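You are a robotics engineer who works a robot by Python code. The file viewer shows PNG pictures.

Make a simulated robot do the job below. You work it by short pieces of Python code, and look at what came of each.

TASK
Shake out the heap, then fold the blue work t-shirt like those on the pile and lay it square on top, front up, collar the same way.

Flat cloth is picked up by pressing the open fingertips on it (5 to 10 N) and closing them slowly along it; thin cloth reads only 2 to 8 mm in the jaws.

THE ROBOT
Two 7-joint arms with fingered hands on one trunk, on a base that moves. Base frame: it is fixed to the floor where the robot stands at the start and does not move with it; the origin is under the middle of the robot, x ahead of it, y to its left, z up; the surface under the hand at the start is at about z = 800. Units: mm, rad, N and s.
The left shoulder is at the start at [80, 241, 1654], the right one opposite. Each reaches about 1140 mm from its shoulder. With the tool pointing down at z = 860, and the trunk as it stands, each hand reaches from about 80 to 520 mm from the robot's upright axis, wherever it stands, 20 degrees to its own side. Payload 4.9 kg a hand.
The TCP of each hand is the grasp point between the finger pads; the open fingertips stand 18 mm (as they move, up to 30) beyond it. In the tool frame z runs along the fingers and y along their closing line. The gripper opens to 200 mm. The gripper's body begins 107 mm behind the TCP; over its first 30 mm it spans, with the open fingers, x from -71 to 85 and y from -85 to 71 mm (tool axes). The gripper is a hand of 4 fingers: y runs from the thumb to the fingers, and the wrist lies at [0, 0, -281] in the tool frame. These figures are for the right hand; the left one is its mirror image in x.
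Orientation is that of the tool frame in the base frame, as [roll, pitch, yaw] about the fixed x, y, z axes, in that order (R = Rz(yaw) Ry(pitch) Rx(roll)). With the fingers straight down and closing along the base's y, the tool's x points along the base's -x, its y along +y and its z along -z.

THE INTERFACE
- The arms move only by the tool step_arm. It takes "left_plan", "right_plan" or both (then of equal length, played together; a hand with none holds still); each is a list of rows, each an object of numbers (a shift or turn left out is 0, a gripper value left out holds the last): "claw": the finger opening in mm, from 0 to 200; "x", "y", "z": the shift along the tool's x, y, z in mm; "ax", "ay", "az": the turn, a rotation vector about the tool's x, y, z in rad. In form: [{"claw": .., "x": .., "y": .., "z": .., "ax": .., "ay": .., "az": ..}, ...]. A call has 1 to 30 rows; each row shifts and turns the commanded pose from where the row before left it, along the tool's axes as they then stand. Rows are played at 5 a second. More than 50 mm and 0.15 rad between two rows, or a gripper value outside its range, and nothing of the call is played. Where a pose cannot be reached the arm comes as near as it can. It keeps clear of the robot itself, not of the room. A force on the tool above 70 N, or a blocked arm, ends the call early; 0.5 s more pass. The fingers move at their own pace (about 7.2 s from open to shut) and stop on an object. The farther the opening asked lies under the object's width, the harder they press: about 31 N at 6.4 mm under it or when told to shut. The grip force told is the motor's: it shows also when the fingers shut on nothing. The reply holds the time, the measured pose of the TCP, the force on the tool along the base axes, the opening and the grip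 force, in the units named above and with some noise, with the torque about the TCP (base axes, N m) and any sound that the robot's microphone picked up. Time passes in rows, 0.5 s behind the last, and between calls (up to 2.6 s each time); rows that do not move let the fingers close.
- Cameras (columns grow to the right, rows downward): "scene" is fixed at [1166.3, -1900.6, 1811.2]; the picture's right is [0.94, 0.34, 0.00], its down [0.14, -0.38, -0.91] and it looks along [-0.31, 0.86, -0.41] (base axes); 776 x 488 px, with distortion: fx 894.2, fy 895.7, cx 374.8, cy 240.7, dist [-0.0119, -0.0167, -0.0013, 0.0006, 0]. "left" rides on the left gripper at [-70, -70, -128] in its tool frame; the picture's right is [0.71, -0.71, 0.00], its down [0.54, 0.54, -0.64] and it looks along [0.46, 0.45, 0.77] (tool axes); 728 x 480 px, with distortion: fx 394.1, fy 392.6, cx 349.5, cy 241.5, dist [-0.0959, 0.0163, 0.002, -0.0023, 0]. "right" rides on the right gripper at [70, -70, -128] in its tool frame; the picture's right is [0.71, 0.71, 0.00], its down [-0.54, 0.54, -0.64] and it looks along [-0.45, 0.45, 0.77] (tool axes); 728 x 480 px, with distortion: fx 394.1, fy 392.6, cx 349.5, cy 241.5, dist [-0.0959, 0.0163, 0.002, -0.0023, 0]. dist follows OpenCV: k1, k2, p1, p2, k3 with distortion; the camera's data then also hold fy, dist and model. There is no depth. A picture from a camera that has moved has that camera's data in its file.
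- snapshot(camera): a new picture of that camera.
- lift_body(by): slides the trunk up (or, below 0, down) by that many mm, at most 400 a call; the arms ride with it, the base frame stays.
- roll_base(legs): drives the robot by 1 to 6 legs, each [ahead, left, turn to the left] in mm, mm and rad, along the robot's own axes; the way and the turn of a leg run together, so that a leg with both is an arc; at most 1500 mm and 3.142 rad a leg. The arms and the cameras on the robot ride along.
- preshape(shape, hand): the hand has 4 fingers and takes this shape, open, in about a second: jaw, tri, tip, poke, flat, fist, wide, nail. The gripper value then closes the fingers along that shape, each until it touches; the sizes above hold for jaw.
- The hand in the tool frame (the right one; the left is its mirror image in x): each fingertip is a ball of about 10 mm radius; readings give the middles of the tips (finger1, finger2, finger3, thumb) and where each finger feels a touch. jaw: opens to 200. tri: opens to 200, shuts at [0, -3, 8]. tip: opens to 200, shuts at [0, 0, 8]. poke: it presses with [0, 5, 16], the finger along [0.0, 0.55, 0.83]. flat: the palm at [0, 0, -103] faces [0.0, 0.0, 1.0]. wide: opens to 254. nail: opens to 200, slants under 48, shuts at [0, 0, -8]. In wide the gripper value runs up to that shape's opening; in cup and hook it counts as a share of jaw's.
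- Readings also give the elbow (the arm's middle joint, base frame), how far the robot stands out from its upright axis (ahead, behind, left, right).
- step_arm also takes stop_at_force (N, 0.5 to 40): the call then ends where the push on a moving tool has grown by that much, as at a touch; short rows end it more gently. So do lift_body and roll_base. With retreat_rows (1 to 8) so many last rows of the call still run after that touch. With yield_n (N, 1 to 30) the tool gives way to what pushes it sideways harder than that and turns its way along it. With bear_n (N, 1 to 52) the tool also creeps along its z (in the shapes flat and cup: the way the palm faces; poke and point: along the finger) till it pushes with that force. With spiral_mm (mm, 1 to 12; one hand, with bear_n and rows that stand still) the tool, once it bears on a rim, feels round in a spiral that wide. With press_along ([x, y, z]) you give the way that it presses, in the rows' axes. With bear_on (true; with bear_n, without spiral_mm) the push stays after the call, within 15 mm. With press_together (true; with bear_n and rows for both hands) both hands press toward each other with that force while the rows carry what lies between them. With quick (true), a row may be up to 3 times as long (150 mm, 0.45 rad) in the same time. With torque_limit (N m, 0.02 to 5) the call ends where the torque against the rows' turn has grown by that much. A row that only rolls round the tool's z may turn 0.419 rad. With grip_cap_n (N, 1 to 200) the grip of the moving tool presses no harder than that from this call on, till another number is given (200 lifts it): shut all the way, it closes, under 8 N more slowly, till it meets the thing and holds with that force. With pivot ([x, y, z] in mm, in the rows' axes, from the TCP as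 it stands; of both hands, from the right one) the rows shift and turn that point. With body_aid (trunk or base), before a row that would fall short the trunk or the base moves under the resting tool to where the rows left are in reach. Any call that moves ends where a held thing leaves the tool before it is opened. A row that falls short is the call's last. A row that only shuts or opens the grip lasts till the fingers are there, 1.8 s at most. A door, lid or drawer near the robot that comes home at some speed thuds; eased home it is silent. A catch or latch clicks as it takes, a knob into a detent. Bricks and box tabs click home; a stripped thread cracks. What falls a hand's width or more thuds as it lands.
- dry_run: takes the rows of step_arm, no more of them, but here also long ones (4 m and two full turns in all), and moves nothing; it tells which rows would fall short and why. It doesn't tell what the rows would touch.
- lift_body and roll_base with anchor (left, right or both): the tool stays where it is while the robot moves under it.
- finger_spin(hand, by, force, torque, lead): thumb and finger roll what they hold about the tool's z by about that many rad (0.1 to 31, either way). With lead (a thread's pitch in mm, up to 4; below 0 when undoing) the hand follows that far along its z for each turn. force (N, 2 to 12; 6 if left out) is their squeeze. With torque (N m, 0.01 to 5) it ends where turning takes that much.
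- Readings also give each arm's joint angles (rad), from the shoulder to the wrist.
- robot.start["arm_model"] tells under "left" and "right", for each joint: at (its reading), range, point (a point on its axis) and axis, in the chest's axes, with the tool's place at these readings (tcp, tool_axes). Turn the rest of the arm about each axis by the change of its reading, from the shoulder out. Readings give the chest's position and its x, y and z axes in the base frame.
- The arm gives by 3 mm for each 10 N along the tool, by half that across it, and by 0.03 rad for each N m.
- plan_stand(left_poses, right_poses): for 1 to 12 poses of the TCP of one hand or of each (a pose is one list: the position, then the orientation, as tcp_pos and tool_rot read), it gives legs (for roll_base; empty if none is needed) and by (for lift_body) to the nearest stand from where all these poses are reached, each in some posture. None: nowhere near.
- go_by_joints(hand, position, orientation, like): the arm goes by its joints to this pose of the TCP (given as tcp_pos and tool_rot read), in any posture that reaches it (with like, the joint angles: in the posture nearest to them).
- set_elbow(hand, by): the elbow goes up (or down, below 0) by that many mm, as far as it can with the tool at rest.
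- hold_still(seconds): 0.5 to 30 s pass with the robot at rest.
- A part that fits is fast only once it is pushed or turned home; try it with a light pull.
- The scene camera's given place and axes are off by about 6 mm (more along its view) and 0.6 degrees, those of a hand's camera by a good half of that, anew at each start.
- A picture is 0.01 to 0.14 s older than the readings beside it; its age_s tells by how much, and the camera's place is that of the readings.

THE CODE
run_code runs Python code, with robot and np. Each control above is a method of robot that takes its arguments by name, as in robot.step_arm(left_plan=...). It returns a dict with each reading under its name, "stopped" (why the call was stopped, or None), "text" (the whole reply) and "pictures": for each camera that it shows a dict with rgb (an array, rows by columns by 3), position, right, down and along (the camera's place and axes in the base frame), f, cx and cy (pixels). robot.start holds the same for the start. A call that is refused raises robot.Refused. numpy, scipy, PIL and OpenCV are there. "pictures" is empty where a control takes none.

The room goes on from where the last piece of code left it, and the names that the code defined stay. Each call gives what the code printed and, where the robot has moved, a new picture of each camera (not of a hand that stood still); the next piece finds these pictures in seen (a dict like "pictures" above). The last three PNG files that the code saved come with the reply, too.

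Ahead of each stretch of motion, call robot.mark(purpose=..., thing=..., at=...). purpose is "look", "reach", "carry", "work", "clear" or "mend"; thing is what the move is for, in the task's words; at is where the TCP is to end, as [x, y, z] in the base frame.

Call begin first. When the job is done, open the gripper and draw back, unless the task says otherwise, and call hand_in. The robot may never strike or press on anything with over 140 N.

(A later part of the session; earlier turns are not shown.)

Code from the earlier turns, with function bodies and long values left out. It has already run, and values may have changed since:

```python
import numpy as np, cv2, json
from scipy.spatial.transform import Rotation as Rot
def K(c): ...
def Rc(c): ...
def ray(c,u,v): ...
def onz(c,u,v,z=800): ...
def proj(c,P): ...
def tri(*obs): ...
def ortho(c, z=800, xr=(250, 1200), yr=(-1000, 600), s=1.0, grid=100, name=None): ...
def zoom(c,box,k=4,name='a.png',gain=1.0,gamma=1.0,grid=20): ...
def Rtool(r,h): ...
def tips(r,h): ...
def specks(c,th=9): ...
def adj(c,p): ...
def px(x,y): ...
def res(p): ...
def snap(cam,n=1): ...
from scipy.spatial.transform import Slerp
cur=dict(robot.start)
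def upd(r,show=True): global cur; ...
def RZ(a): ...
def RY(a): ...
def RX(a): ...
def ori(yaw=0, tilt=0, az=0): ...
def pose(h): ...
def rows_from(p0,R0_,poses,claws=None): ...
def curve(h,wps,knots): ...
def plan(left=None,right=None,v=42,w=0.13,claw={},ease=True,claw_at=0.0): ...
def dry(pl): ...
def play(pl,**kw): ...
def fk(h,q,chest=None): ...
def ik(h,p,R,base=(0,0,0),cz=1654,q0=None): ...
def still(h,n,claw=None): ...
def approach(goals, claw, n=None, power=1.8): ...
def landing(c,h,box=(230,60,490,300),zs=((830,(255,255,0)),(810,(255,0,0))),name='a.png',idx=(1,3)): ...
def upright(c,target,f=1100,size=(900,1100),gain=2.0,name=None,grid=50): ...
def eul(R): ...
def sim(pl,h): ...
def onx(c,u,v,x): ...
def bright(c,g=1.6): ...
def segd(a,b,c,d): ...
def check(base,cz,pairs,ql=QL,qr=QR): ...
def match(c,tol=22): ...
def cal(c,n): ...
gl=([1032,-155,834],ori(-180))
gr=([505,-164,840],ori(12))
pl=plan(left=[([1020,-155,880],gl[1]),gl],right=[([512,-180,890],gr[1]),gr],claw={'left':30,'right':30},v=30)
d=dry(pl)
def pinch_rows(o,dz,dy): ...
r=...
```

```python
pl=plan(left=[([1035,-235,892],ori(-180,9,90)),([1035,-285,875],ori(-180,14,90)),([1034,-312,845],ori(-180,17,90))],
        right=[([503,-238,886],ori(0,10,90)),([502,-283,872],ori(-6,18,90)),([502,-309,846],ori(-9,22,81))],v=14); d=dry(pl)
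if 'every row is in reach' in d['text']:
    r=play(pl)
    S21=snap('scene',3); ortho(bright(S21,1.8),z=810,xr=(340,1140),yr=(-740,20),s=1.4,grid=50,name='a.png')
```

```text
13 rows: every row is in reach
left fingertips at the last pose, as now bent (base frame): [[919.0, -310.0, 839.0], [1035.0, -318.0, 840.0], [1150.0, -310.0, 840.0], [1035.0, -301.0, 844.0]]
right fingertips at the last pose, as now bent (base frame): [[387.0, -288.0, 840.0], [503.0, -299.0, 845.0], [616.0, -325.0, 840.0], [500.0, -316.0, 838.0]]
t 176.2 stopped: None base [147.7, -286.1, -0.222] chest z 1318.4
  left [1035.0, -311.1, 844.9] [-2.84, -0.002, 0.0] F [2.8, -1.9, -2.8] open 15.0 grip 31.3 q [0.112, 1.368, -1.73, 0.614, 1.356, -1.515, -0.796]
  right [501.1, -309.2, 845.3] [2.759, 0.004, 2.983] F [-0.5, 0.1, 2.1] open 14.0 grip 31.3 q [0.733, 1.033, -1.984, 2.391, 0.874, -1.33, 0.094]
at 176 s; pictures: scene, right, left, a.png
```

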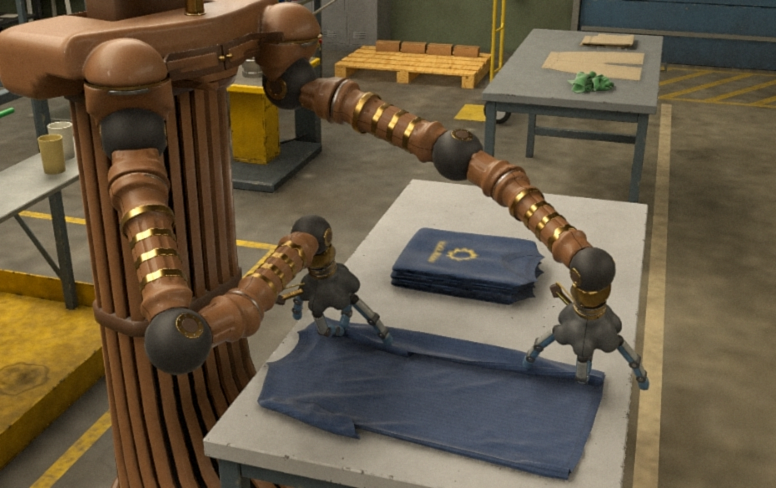

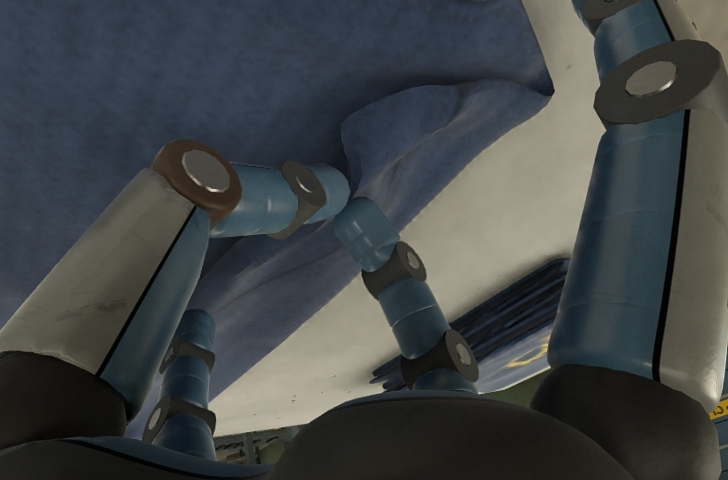

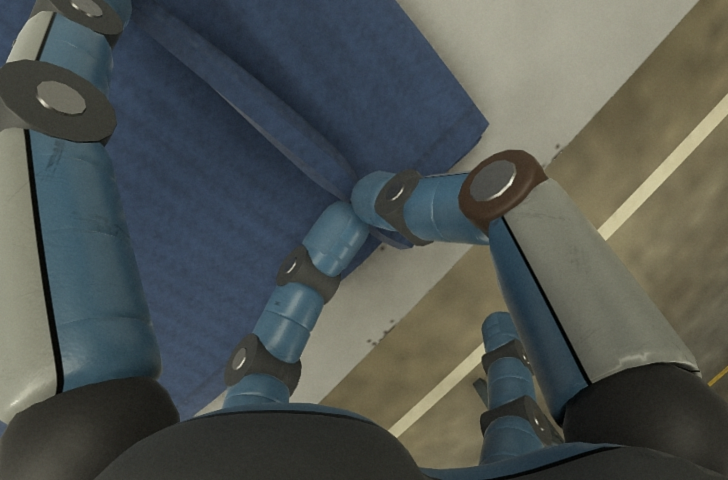

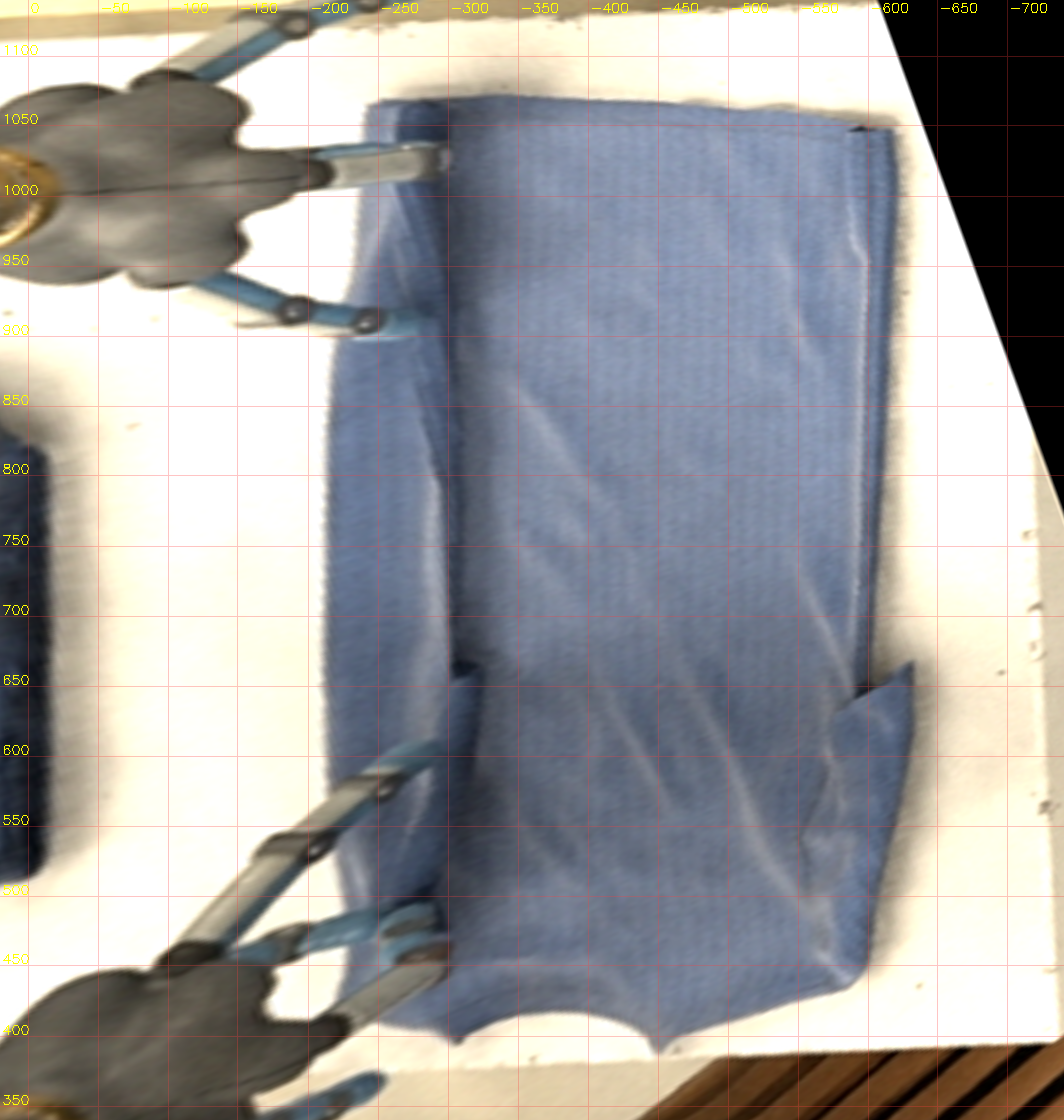

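```python
L21=snap('left',2);R21=snap('right',2)
for uv in((488,124),(440,55),(400,3)): print('L',uv,onz(L21,*uv,809),onz(L21,*uv,816))
for uv in((553,95),(500,135),(440,190),(380,245),(300,325),(220,395)): print('R',uv,onz(R21,*uv,809),onz(R21,*uv,816))
ortho(bright(R21,1.9),z=811,xr=(370,900),yr=(-400,-100),s=2.0,grid=50,name='b.png')
zoom(S21,(270,300,620,430),4,'a.png',gain=2.2);
```

```text
L (488, 124) [1071.  -237.7  809. ] [1066.9 -239.7  816. ]
L (440, 55) [1027.3 -234.9  809. ] [1024.9 -236.9  816. ]
L (400, 3) [ 998.2 -233.8  809. ] [ 996.9 -235.9  816. ]
R (553, 95) [ 420.4 -222.9  809. ] [ 420.2 -232.5  816. ]
R (500, 135) [ 452.  -227.8  809. ] [ 450.2 -237.2  816. ]
R (440, 190) [ 497.8 -227.1  809. ] [ 493.6 -236.4  816. ]
R (380, 245) [ 554.9 -225.9  809. ] [ 547.7 -235.3  816. ]
R (300, 325) [ 673.5 -216.   809. ] [ 660.1 -226.   816. ]
R (220, 395) [ 854.1 -213.3  809. ] [ 831.4 -223.4  816. ]
at 176 s; pictures: b.png, a.png
```

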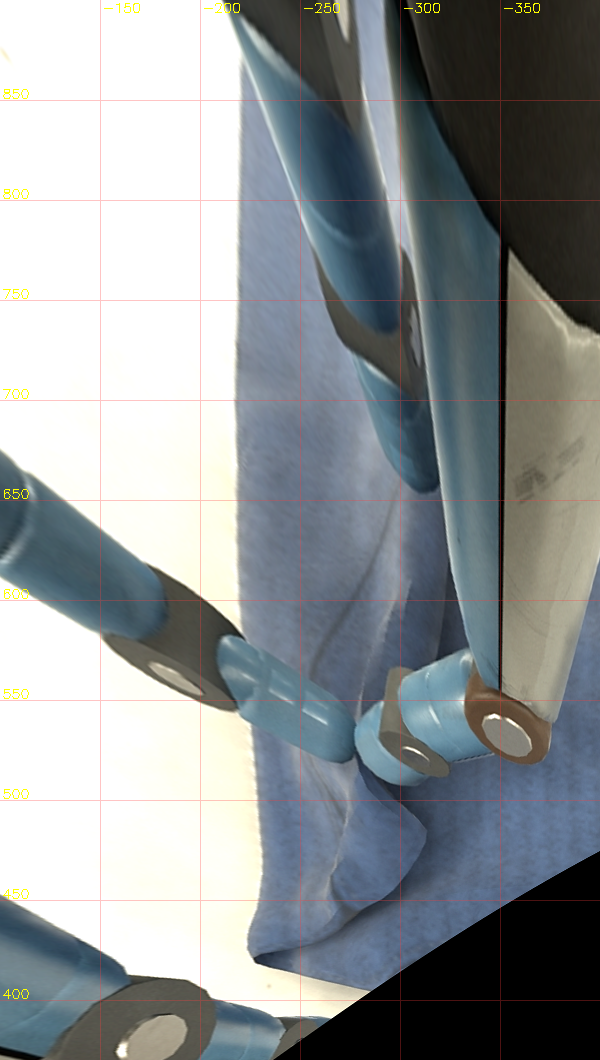

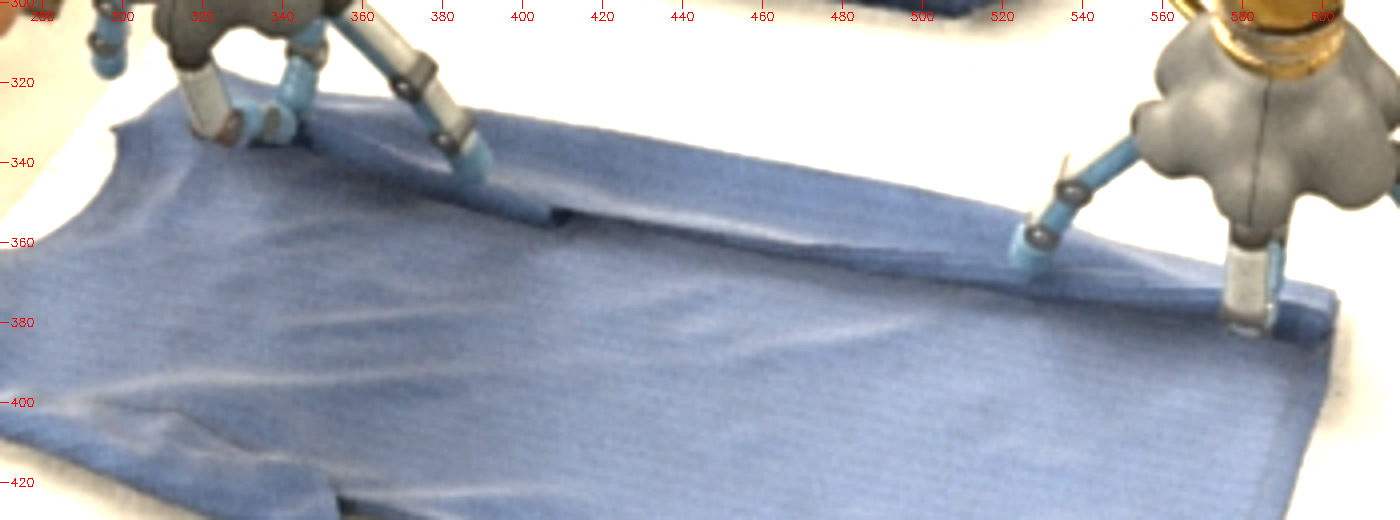

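```python
pl=plan(left=[([1035,-325,836],None),([1035,-330,826],None)],right=[([499,-330,842],None),([499,-336,833],None)],v=8); d=dry(pl)
r=play(pl)
L21=snap('left',2);R21=snap('right',2);S21=snap('scene',3)
ortho(bright(S21,1.8),z=814,xr=(340,1140),yr=(-740,20),s=1.4,grid=50,name='a.png');
```

```text
6 rows: every row is in reach
left fingertips at the last pose, as now bent (base frame): [[919.0, -329.0, 820.0], [1035.0, -336.0, 821.0], [1150.0, -329.0, 821.0], [1035.0, -320.0, 826.0]]
right fingertips at the last pose, as now bent (base frame): [[385.0, -315.0, 827.0], [501.0, -326.0, 833.0], [614.0, -352.0, 828.0], [498.0, -343.0, 826.0]]
t 178.5 stopped: None base [147.7, -286.1, -0.222] chest z 1318.4
  left [1035.0, -329.5, 826.3] [-2.84, -0.003, 0.0] F [2.6, -3.6, -2.1] open 15.0 grip 31.0 q [0.01, 1.335, -1.71, 0.449, 1.353, -1.487, -0.855]
  right [499.3, -335.5, 833.5] [2.756, 0.002, 2.983] F [-0.4, 2.9, -0.2] open 14.0 grip 30.9 q [0.817, 1.058, -2.04, 2.396, 0.873, -1.281, 0.04]
at 178 s; pictures: scene, right, left, a.png
```

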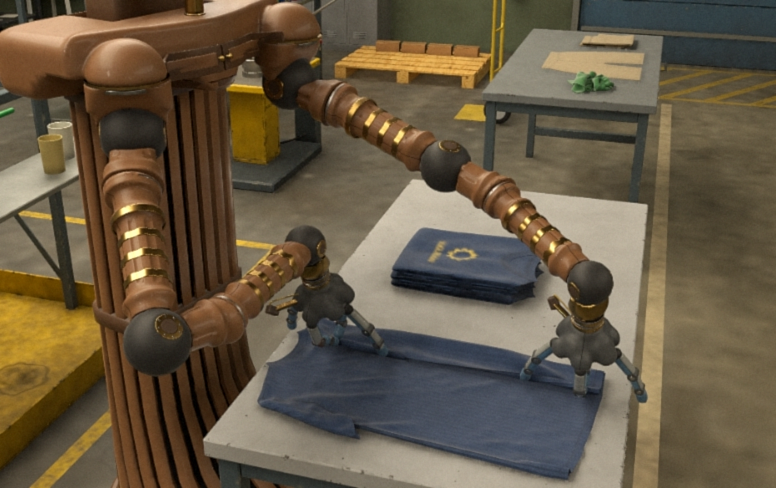

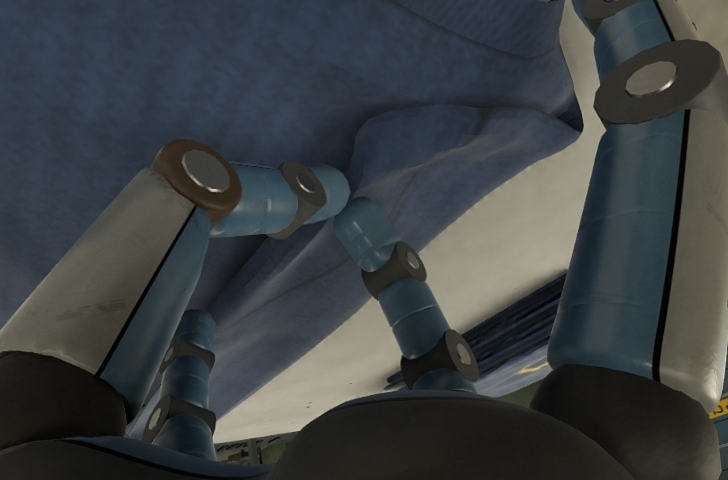

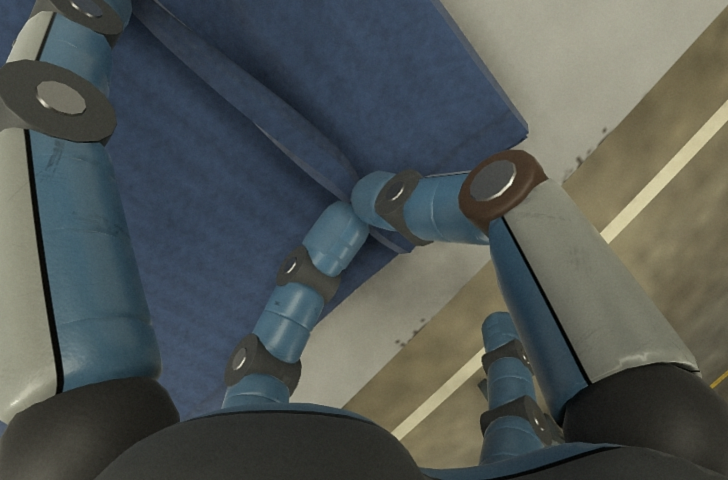

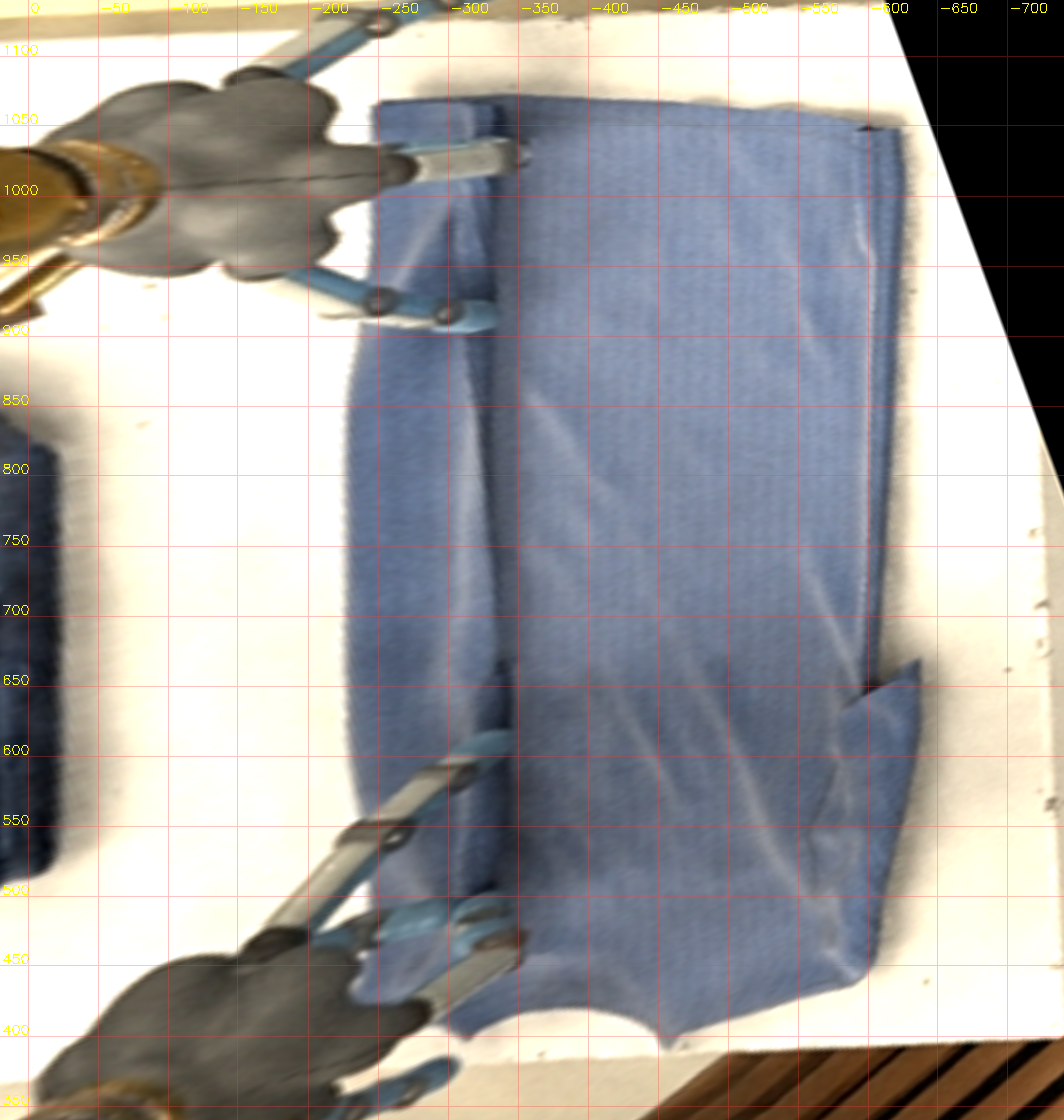

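```python
robot.mark(purpose="clear",thing="blue work t-shirt (let go of the left side)",at=[1020,-335,930])
def release(dirs,o=26,up=100,R_end={},p_end={},claw_end=None):
    pl={}
    for h,dv in dirs.items():
        p,R=pose(h); dv=np.array(dv,float); R1_=R_end.get(h,R); sl=Slerp([0,1],Rot.from_matrix([R,R1_]))
        p1=p+dv+[0,0,30]; p2=np.array(p_end.get(h,p+dv+[0,0,up]),float)
        ps=[(p+dv*0.3,R),(p+dv*0.7+[0,0,1],R),(p+dv+[0,0,4],R),(p+dv+[0,0,14],R),(p1,R)]+[(p1+(p2-p1)*t,sl(t).as_matrix()) for t in(0.2,0.45,0.7,0.9,1)]
        pl[h+'_plan']=rows_from(p,R,ps,[o]*5+[claw_end or o]*5)
    return pl
pl=release({'left':[-2,-6,0],'right':[0,-7,0]},R_end={'left':ori(-170),'right':ori(5)},p_end={'left':[1025,-300,930],'right':[560,-370,945]},claw_end=30); d=dry(pl)
if 'every row is in reach' in d['text']:
    r=play(pl)
    robot.mark(purpose="reach",thing="blue work t-shirt (right side: sleeve and hem corner)",at=[1020,-585,820])
    r=upd(robot.roll_base(legs=[[0,0,-0.36]]))
```

```text
10 rows: every row is in reach
left fingertips at the last pose, as now bent (base frame): [[911.0, -321.0, 924.0], [1026.0, -308.0, 927.0], [1138.0, -281.0, 924.0], [1023.0, -291.0, 926.0]]
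right fingertips at the last pose, as now bent (base frame): [[444.0, -380.0, 939.0], [559.0, -361.0, 941.0], [675.0, -360.0, 939.0], [560.0, -379.0, 941.0]]
t 181.7 stopped: None base [147.8, -286.1, -0.222] chest z 1318.8
  left [1024.6, -300.3, 929.6] [3.142, 0.002, 0.176] F [3.0, -1.7, -0.5] open 29.0 grip 0.0 q [0.426, 1.45, -1.627, 1.056, 1.491, -1.459, -0.536]
  right [559.6, -370.0, 944.6] [3.14, 0.002, -3.051] F [-0.1, 1.4, 0.0] open 28.2 grip 0.1 q [0.475, 1.354, -1.702, 2.304, 1.316, -1.62, -0.047]
t 183.3 stopped: None base [146.0, -282.9, -0.566] chest z 1318.8
  left [966.7, -599.0, 929.7] [3.141, 0.002, -0.173] F [1.1, -1.3, -0.1] open 29.0 grip 0.1 q [0.424, 1.45, -1.627, 1.052, 1.491, -1.461, -0.538]
  right [505.6, -505.4, 944.6] [3.14, 0.002, 2.883] F [1.0, 1.5, 1.4] open 28.2 grip 0.1 q [0.475, 1.354, -1.702, 2.304, 1.316, -1.62, -0.047]
at 183 s; pictures: scene, right, left
```

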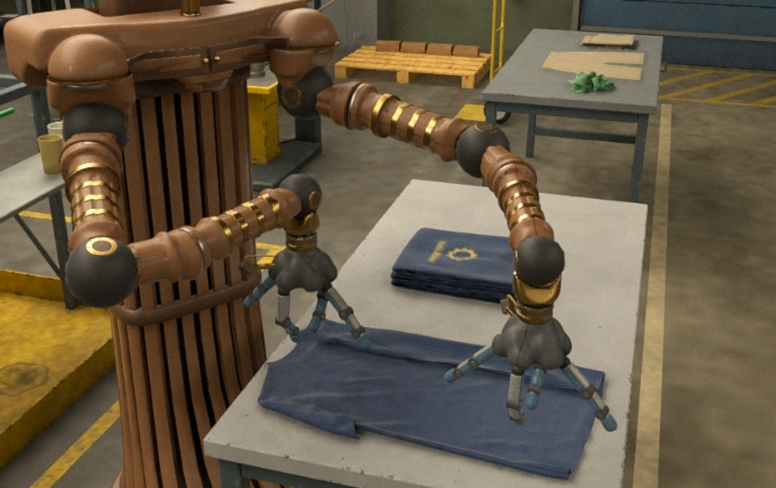

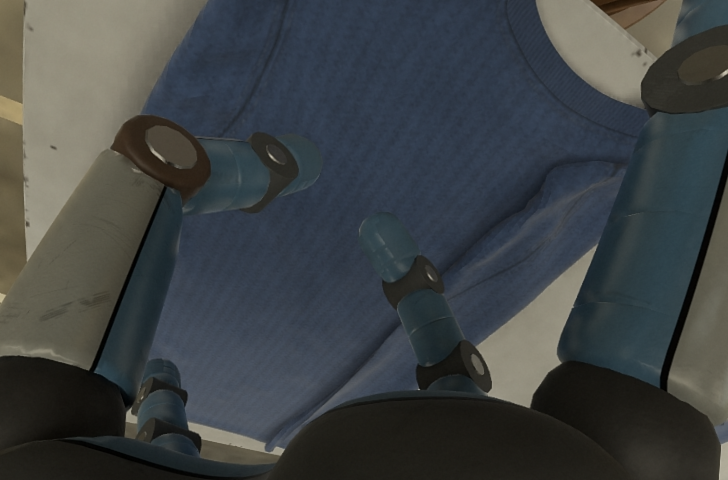

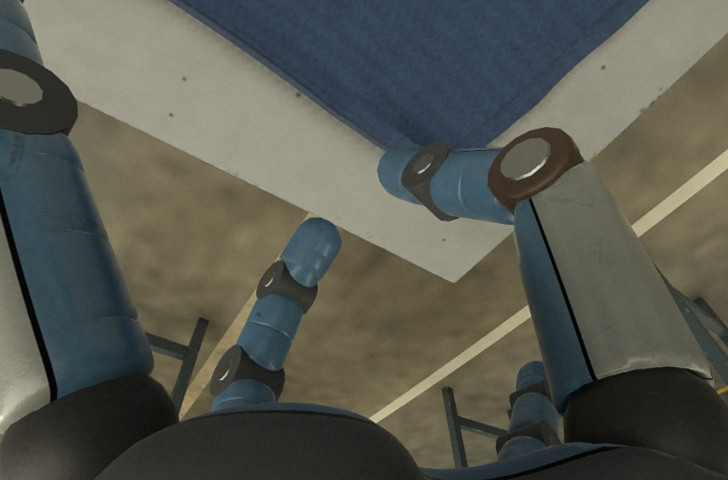

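```python
S22=snap('scene',4);R22=snap('right',3);L22=snap('left',3)
zoom(S22,(250,305,620,488),3.9,'a.png',gain=2.2)
ortho(bright(R22,2.0),z=808,xr=(360,800),yr=(-680,-180),s=2.4,grid=50,name='b.png')
ortho(bright(L22,1.9),z=806,xr=(850,1150),yr=(-740,-440),s=2.8,grid=50,name='c.png');
```

```text
at 183 s; pictures: a.png, b.png, c.png
```

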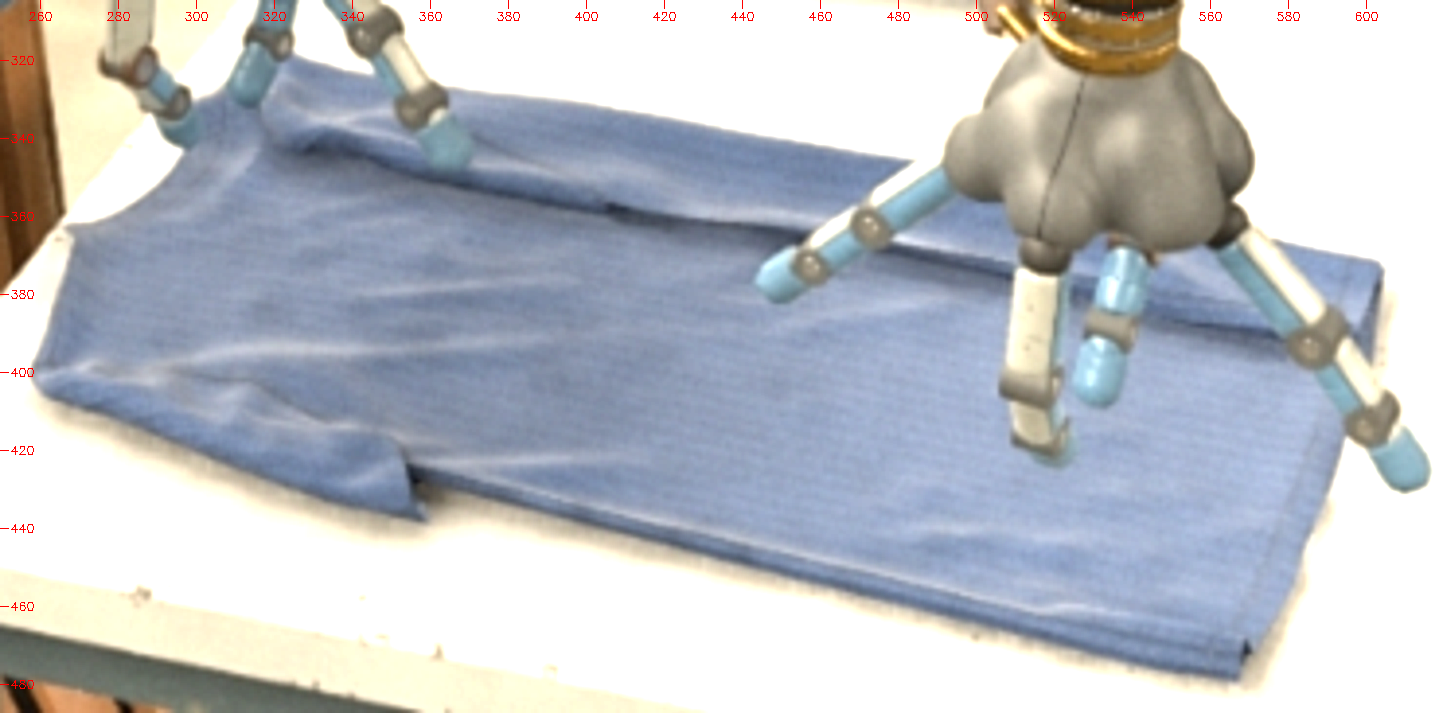

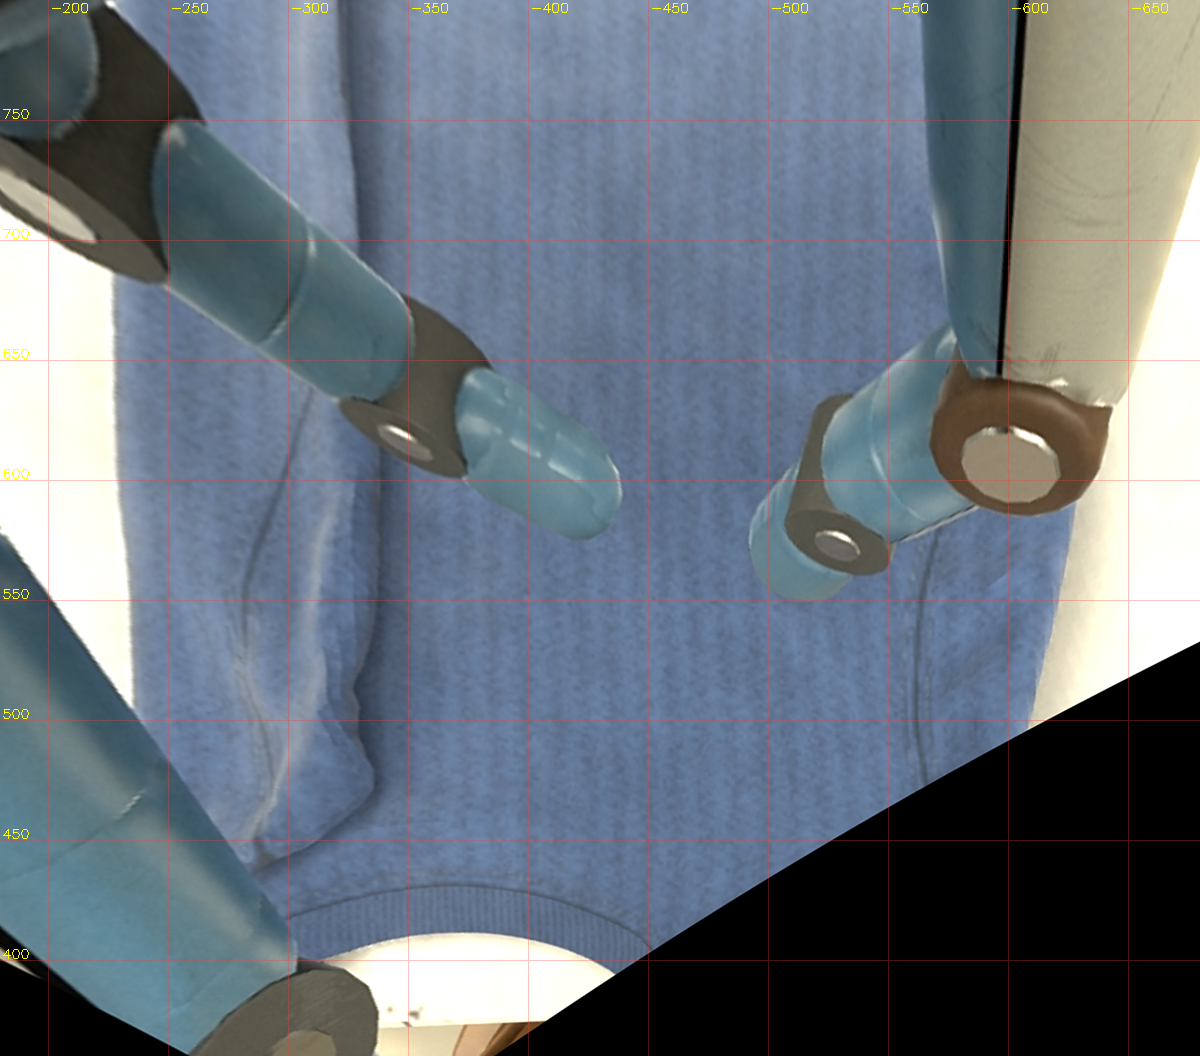

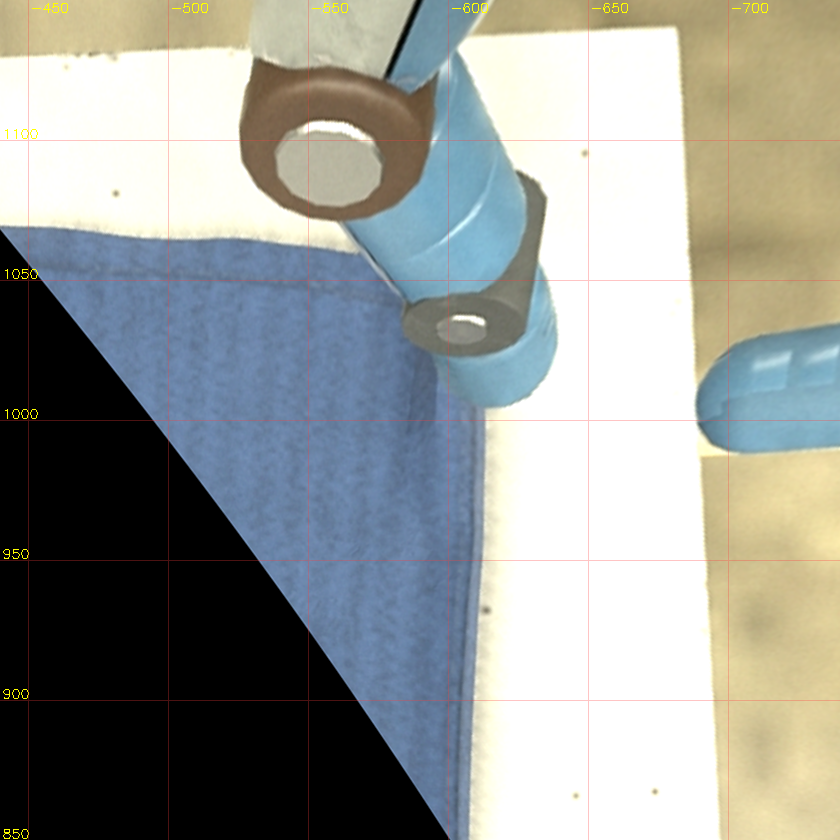

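```python
gl=([1021,-594,833],ori(-180)); gr=([508,-590,839],ori(-12))
pl=plan(left=[([1012,-595,875],gl[1]),gl],right=[([508,-578,885],gr[1]),gr],claw={'left':30,'right':30},v=26); d=dry(pl)
if 'every row is in reach' in d['text']:
    r=play(pl)
    landing(snap('left',2),'left',zs=((806,(255,0,0)),),name='a.png'); landing(snap('right',2),'right',zs=((808,(255,0,0)),),name='b.png')
```

```text
8 rows: every row is in reach
left fingertips at the last pose, as now bent (base frame): [[874.0, -595.0, 846.0], [1020.0, -620.0, 826.0], [1166.0, -595.0, 847.0], [1020.0, -570.0, 826.0]]
right fingertips at the last pose, as now bent (base frame): [[364.0, -561.0, 852.0], [512.0, -567.0, 831.0], [650.0, -622.0, 852.0], [502.0, -616.0, 830.0]]
t 186.0 stopped: None base [146.0, -283.0, -0.566] chest z 1319.0
  left [1019.9, -595.2, 833.3] [-3.135, -0.002, 0.0] F [1.1, -0.8, -1.1] open 29.0 grip 0.1 q [0.269, 1.332, -1.606, 0.625, 1.449, -1.356, -0.627]
  right [506.9, -591.0, 839.4] [-3.14, 0.0, 2.936] F [-0.5, 0.0, -0.2] open 28.2 grip 0.2 q [0.667, 1.29, -1.915, 2.196, 1.134, -1.473, -0.333]
at 186 s; pictures: scene, right, left, a.png, b.png
```

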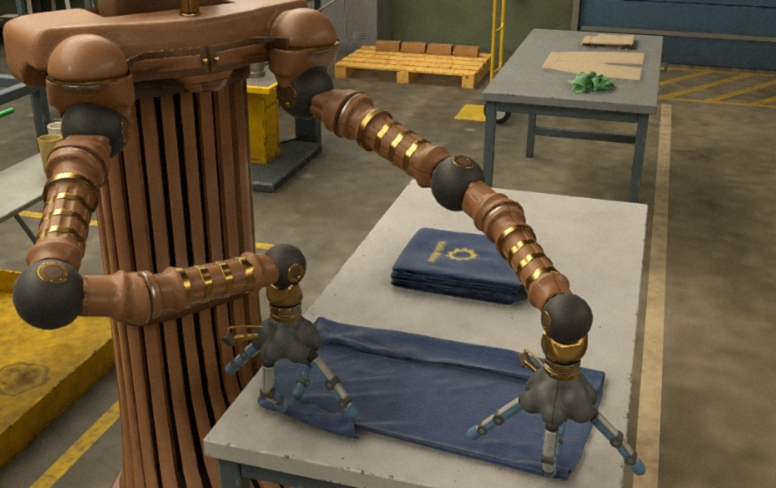

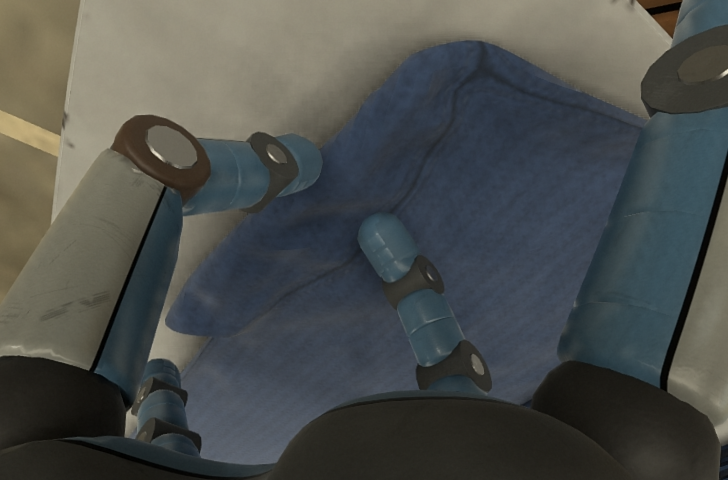

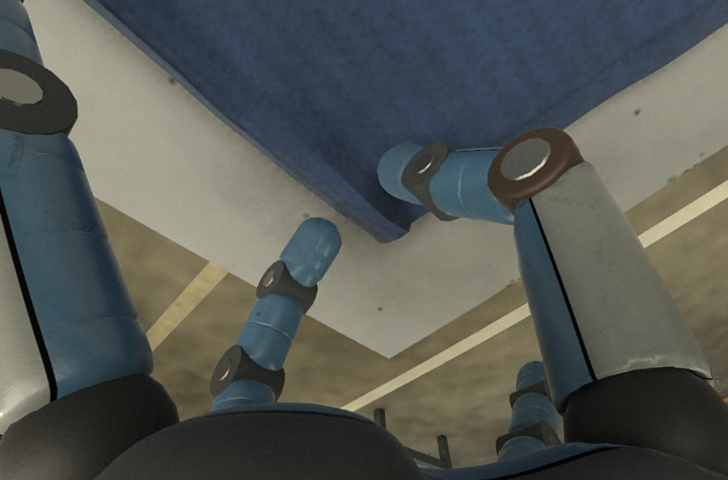

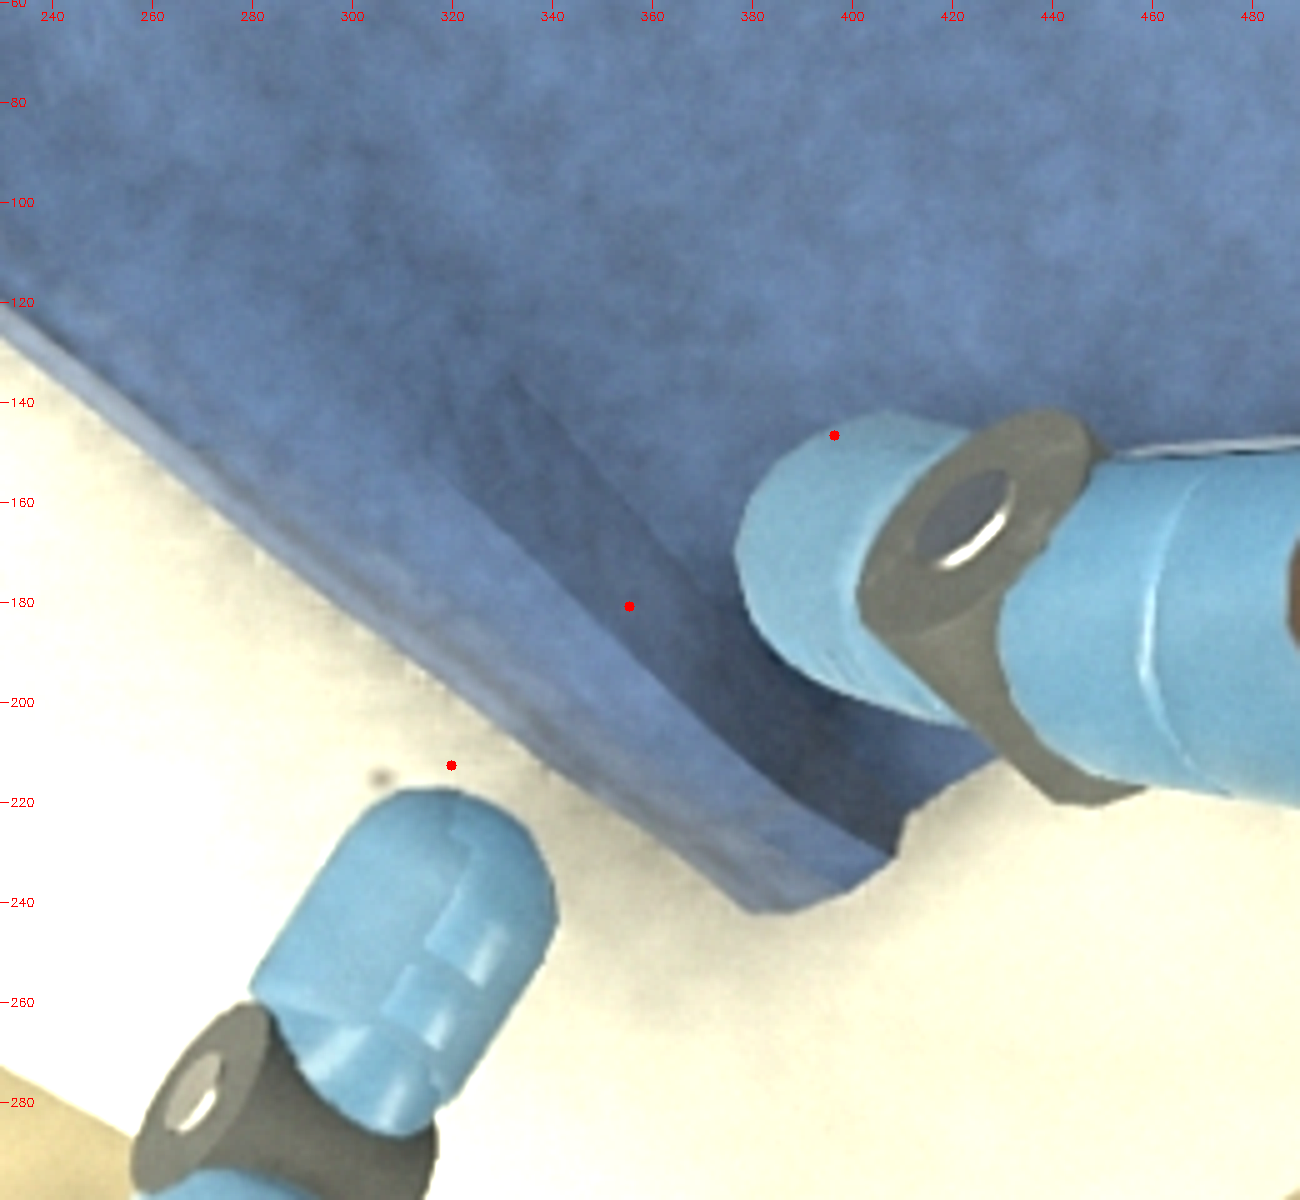

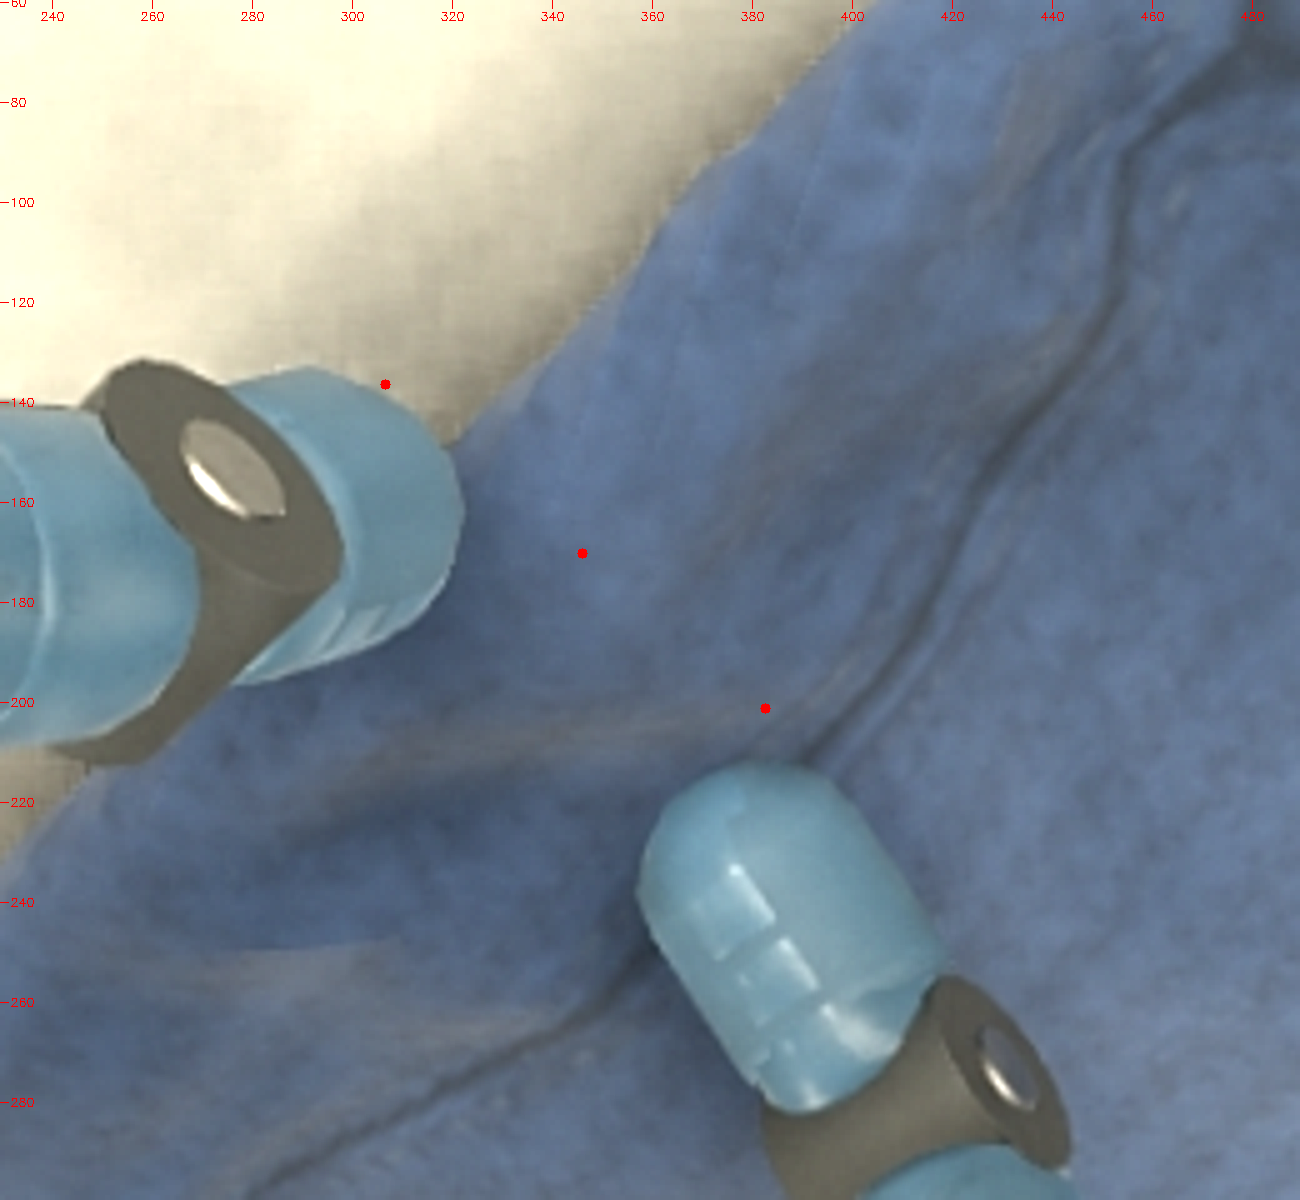

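```python
robot.mark(purpose="work",thing="blue work t-shirt (pinch the right side)",at=[1020,-591,817])
r=upd(robot.step_arm(left_plan=pinch_rows(29,12,-4),right_plan=pinch_rows(29,14,4),bear_n=7))
if not r['stopped']:
    robot.mark(purpose="work",thing="blue work t-shirt (fold the right side in)",at=[1024,-423,828])
    r=play(plan(left=[([1022,-588,840],None),([1024,-565,870],ori(-180,4,-90))],right=[([507,-584,842],None),([504,-560,872],ori(-8,4,-90))],v=14))
```

```text
t 190.7 stopped: None base [146.0, -283.0, -0.566] chest z 1319.1
  left [1020.0, -592.6, 815.0] [-3.14, 0.002, -0.002] F [0.7, -2.9, 6.8] open 18.2 grip 30.9 q [0.248, 1.304, -1.588, 0.571, 1.438, -1.335, -0.661]
  right [508.0, -588.0, 815.4] [3.14, 0.003, 2.934] F [0.9, -1.5, 6.7] open 18.5 grip 31.0 q [0.663, 1.258, -1.951, 2.164, 1.089, -1.447, -0.34]
  > left_touch: [-, [-0.3, 8.1, 14.8], [117.0, 0.1, 15.2], -]
  > right_touch: [[116.0, 0.1, 14.7], -, -, -]
t 193.4 stopped: None base [146.0, -283.0, -0.566] chest z 1319.0
  left [1024.3, -563.0, 865.8] [3.074, -0.002, 0.0] F [3.4, -2.0, 0.1] open 18.2 grip 31.1 q [0.454, 1.335, -1.559, 0.892, 1.412, -1.368, -0.557]
  right [504.2, -559.1, 869.7] [-3.074, 0.003, 2.998] F [1.9, -1.5, -1.5] open 18.5 grip 30.7 q [0.557, 1.312, -1.866, 2.241, 1.159, -1.574, -0.26]
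at 194 s; pictures: scene, right, left
```

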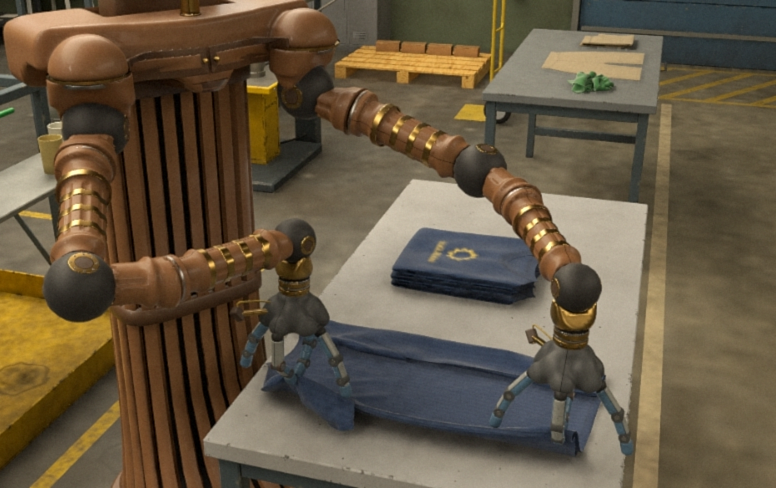

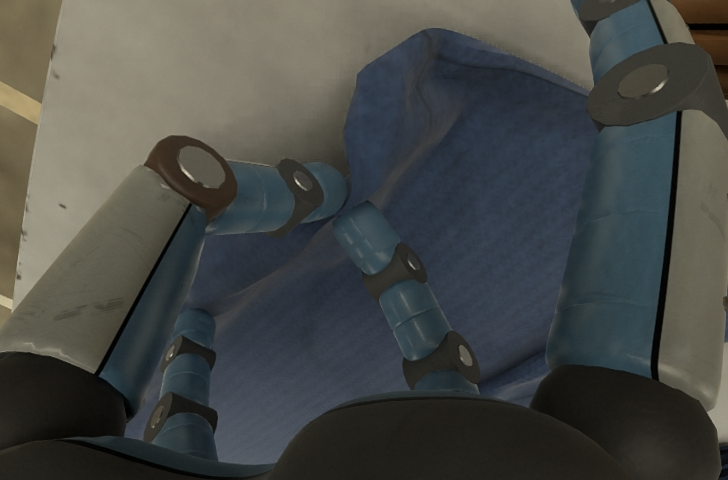

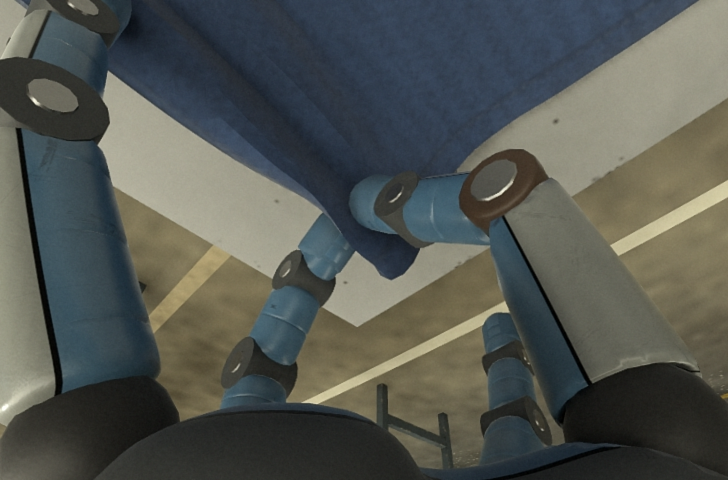

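```python
pl=plan(left=[([1026,-515,888],ori(-180,10,-90)),([1027,-468,874],ori(-180,17,-90)),([1027,-442,845],ori(-180,21,-90))],
        right=[([502,-510,894],ori(0,9,-90)),([501,-458,880],ori(6,15,-90)),([500,-428,850],ori(9,18,-81))],v=14); d=dry(pl)
if 'every row is in reach' in d['text']:
    r=play(pl)
    S23=snap('scene',3); ortho(bright(S23,1.8),z=808,xr=(340,1140),yr=(-640,-120),s=1.4,grid=50,name='a.png'); zoom(S23,(250,305,620,488),3.9,'b.png',gain=2.2)
```

```text
13 rows: every row is in reach
left fingertips at the last pose, as now bent (base frame): [[910.0, -445.0, 839.0], [1026.0, -454.0, 845.0], [1142.0, -444.0, 840.0], [1026.0, -435.0, 839.0]]
right fingertips at the last pose, as now bent (base frame): [[385.0, -449.0, 844.0], [498.0, -421.0, 845.0], [614.0, -412.0, 845.0], [501.0, -439.0, 849.0]]
t 196.5 stopped: None base [146.0, -283.0, -0.566] chest z 1318.9
  left [1026.3, -441.4, 844.5] [2.773, -0.003, -0.002] F [-0.1, -3.7, 1.7] open 18.2 grip 31.4 q [0.901, 1.206, -1.548, 1.276, 1.433, -1.185, -0.67]
  right [499.5, -428.4, 849.5] [-2.822, 0.003, -2.979] F [2.0, -1.5, 1.7] open 18.2 grip 30.6 q [0.035, 1.361, -1.95, 2.152, 1.14, -1.7, -0.105]
at 197 s; pictures: scene, right, left, a.png, b.png
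```

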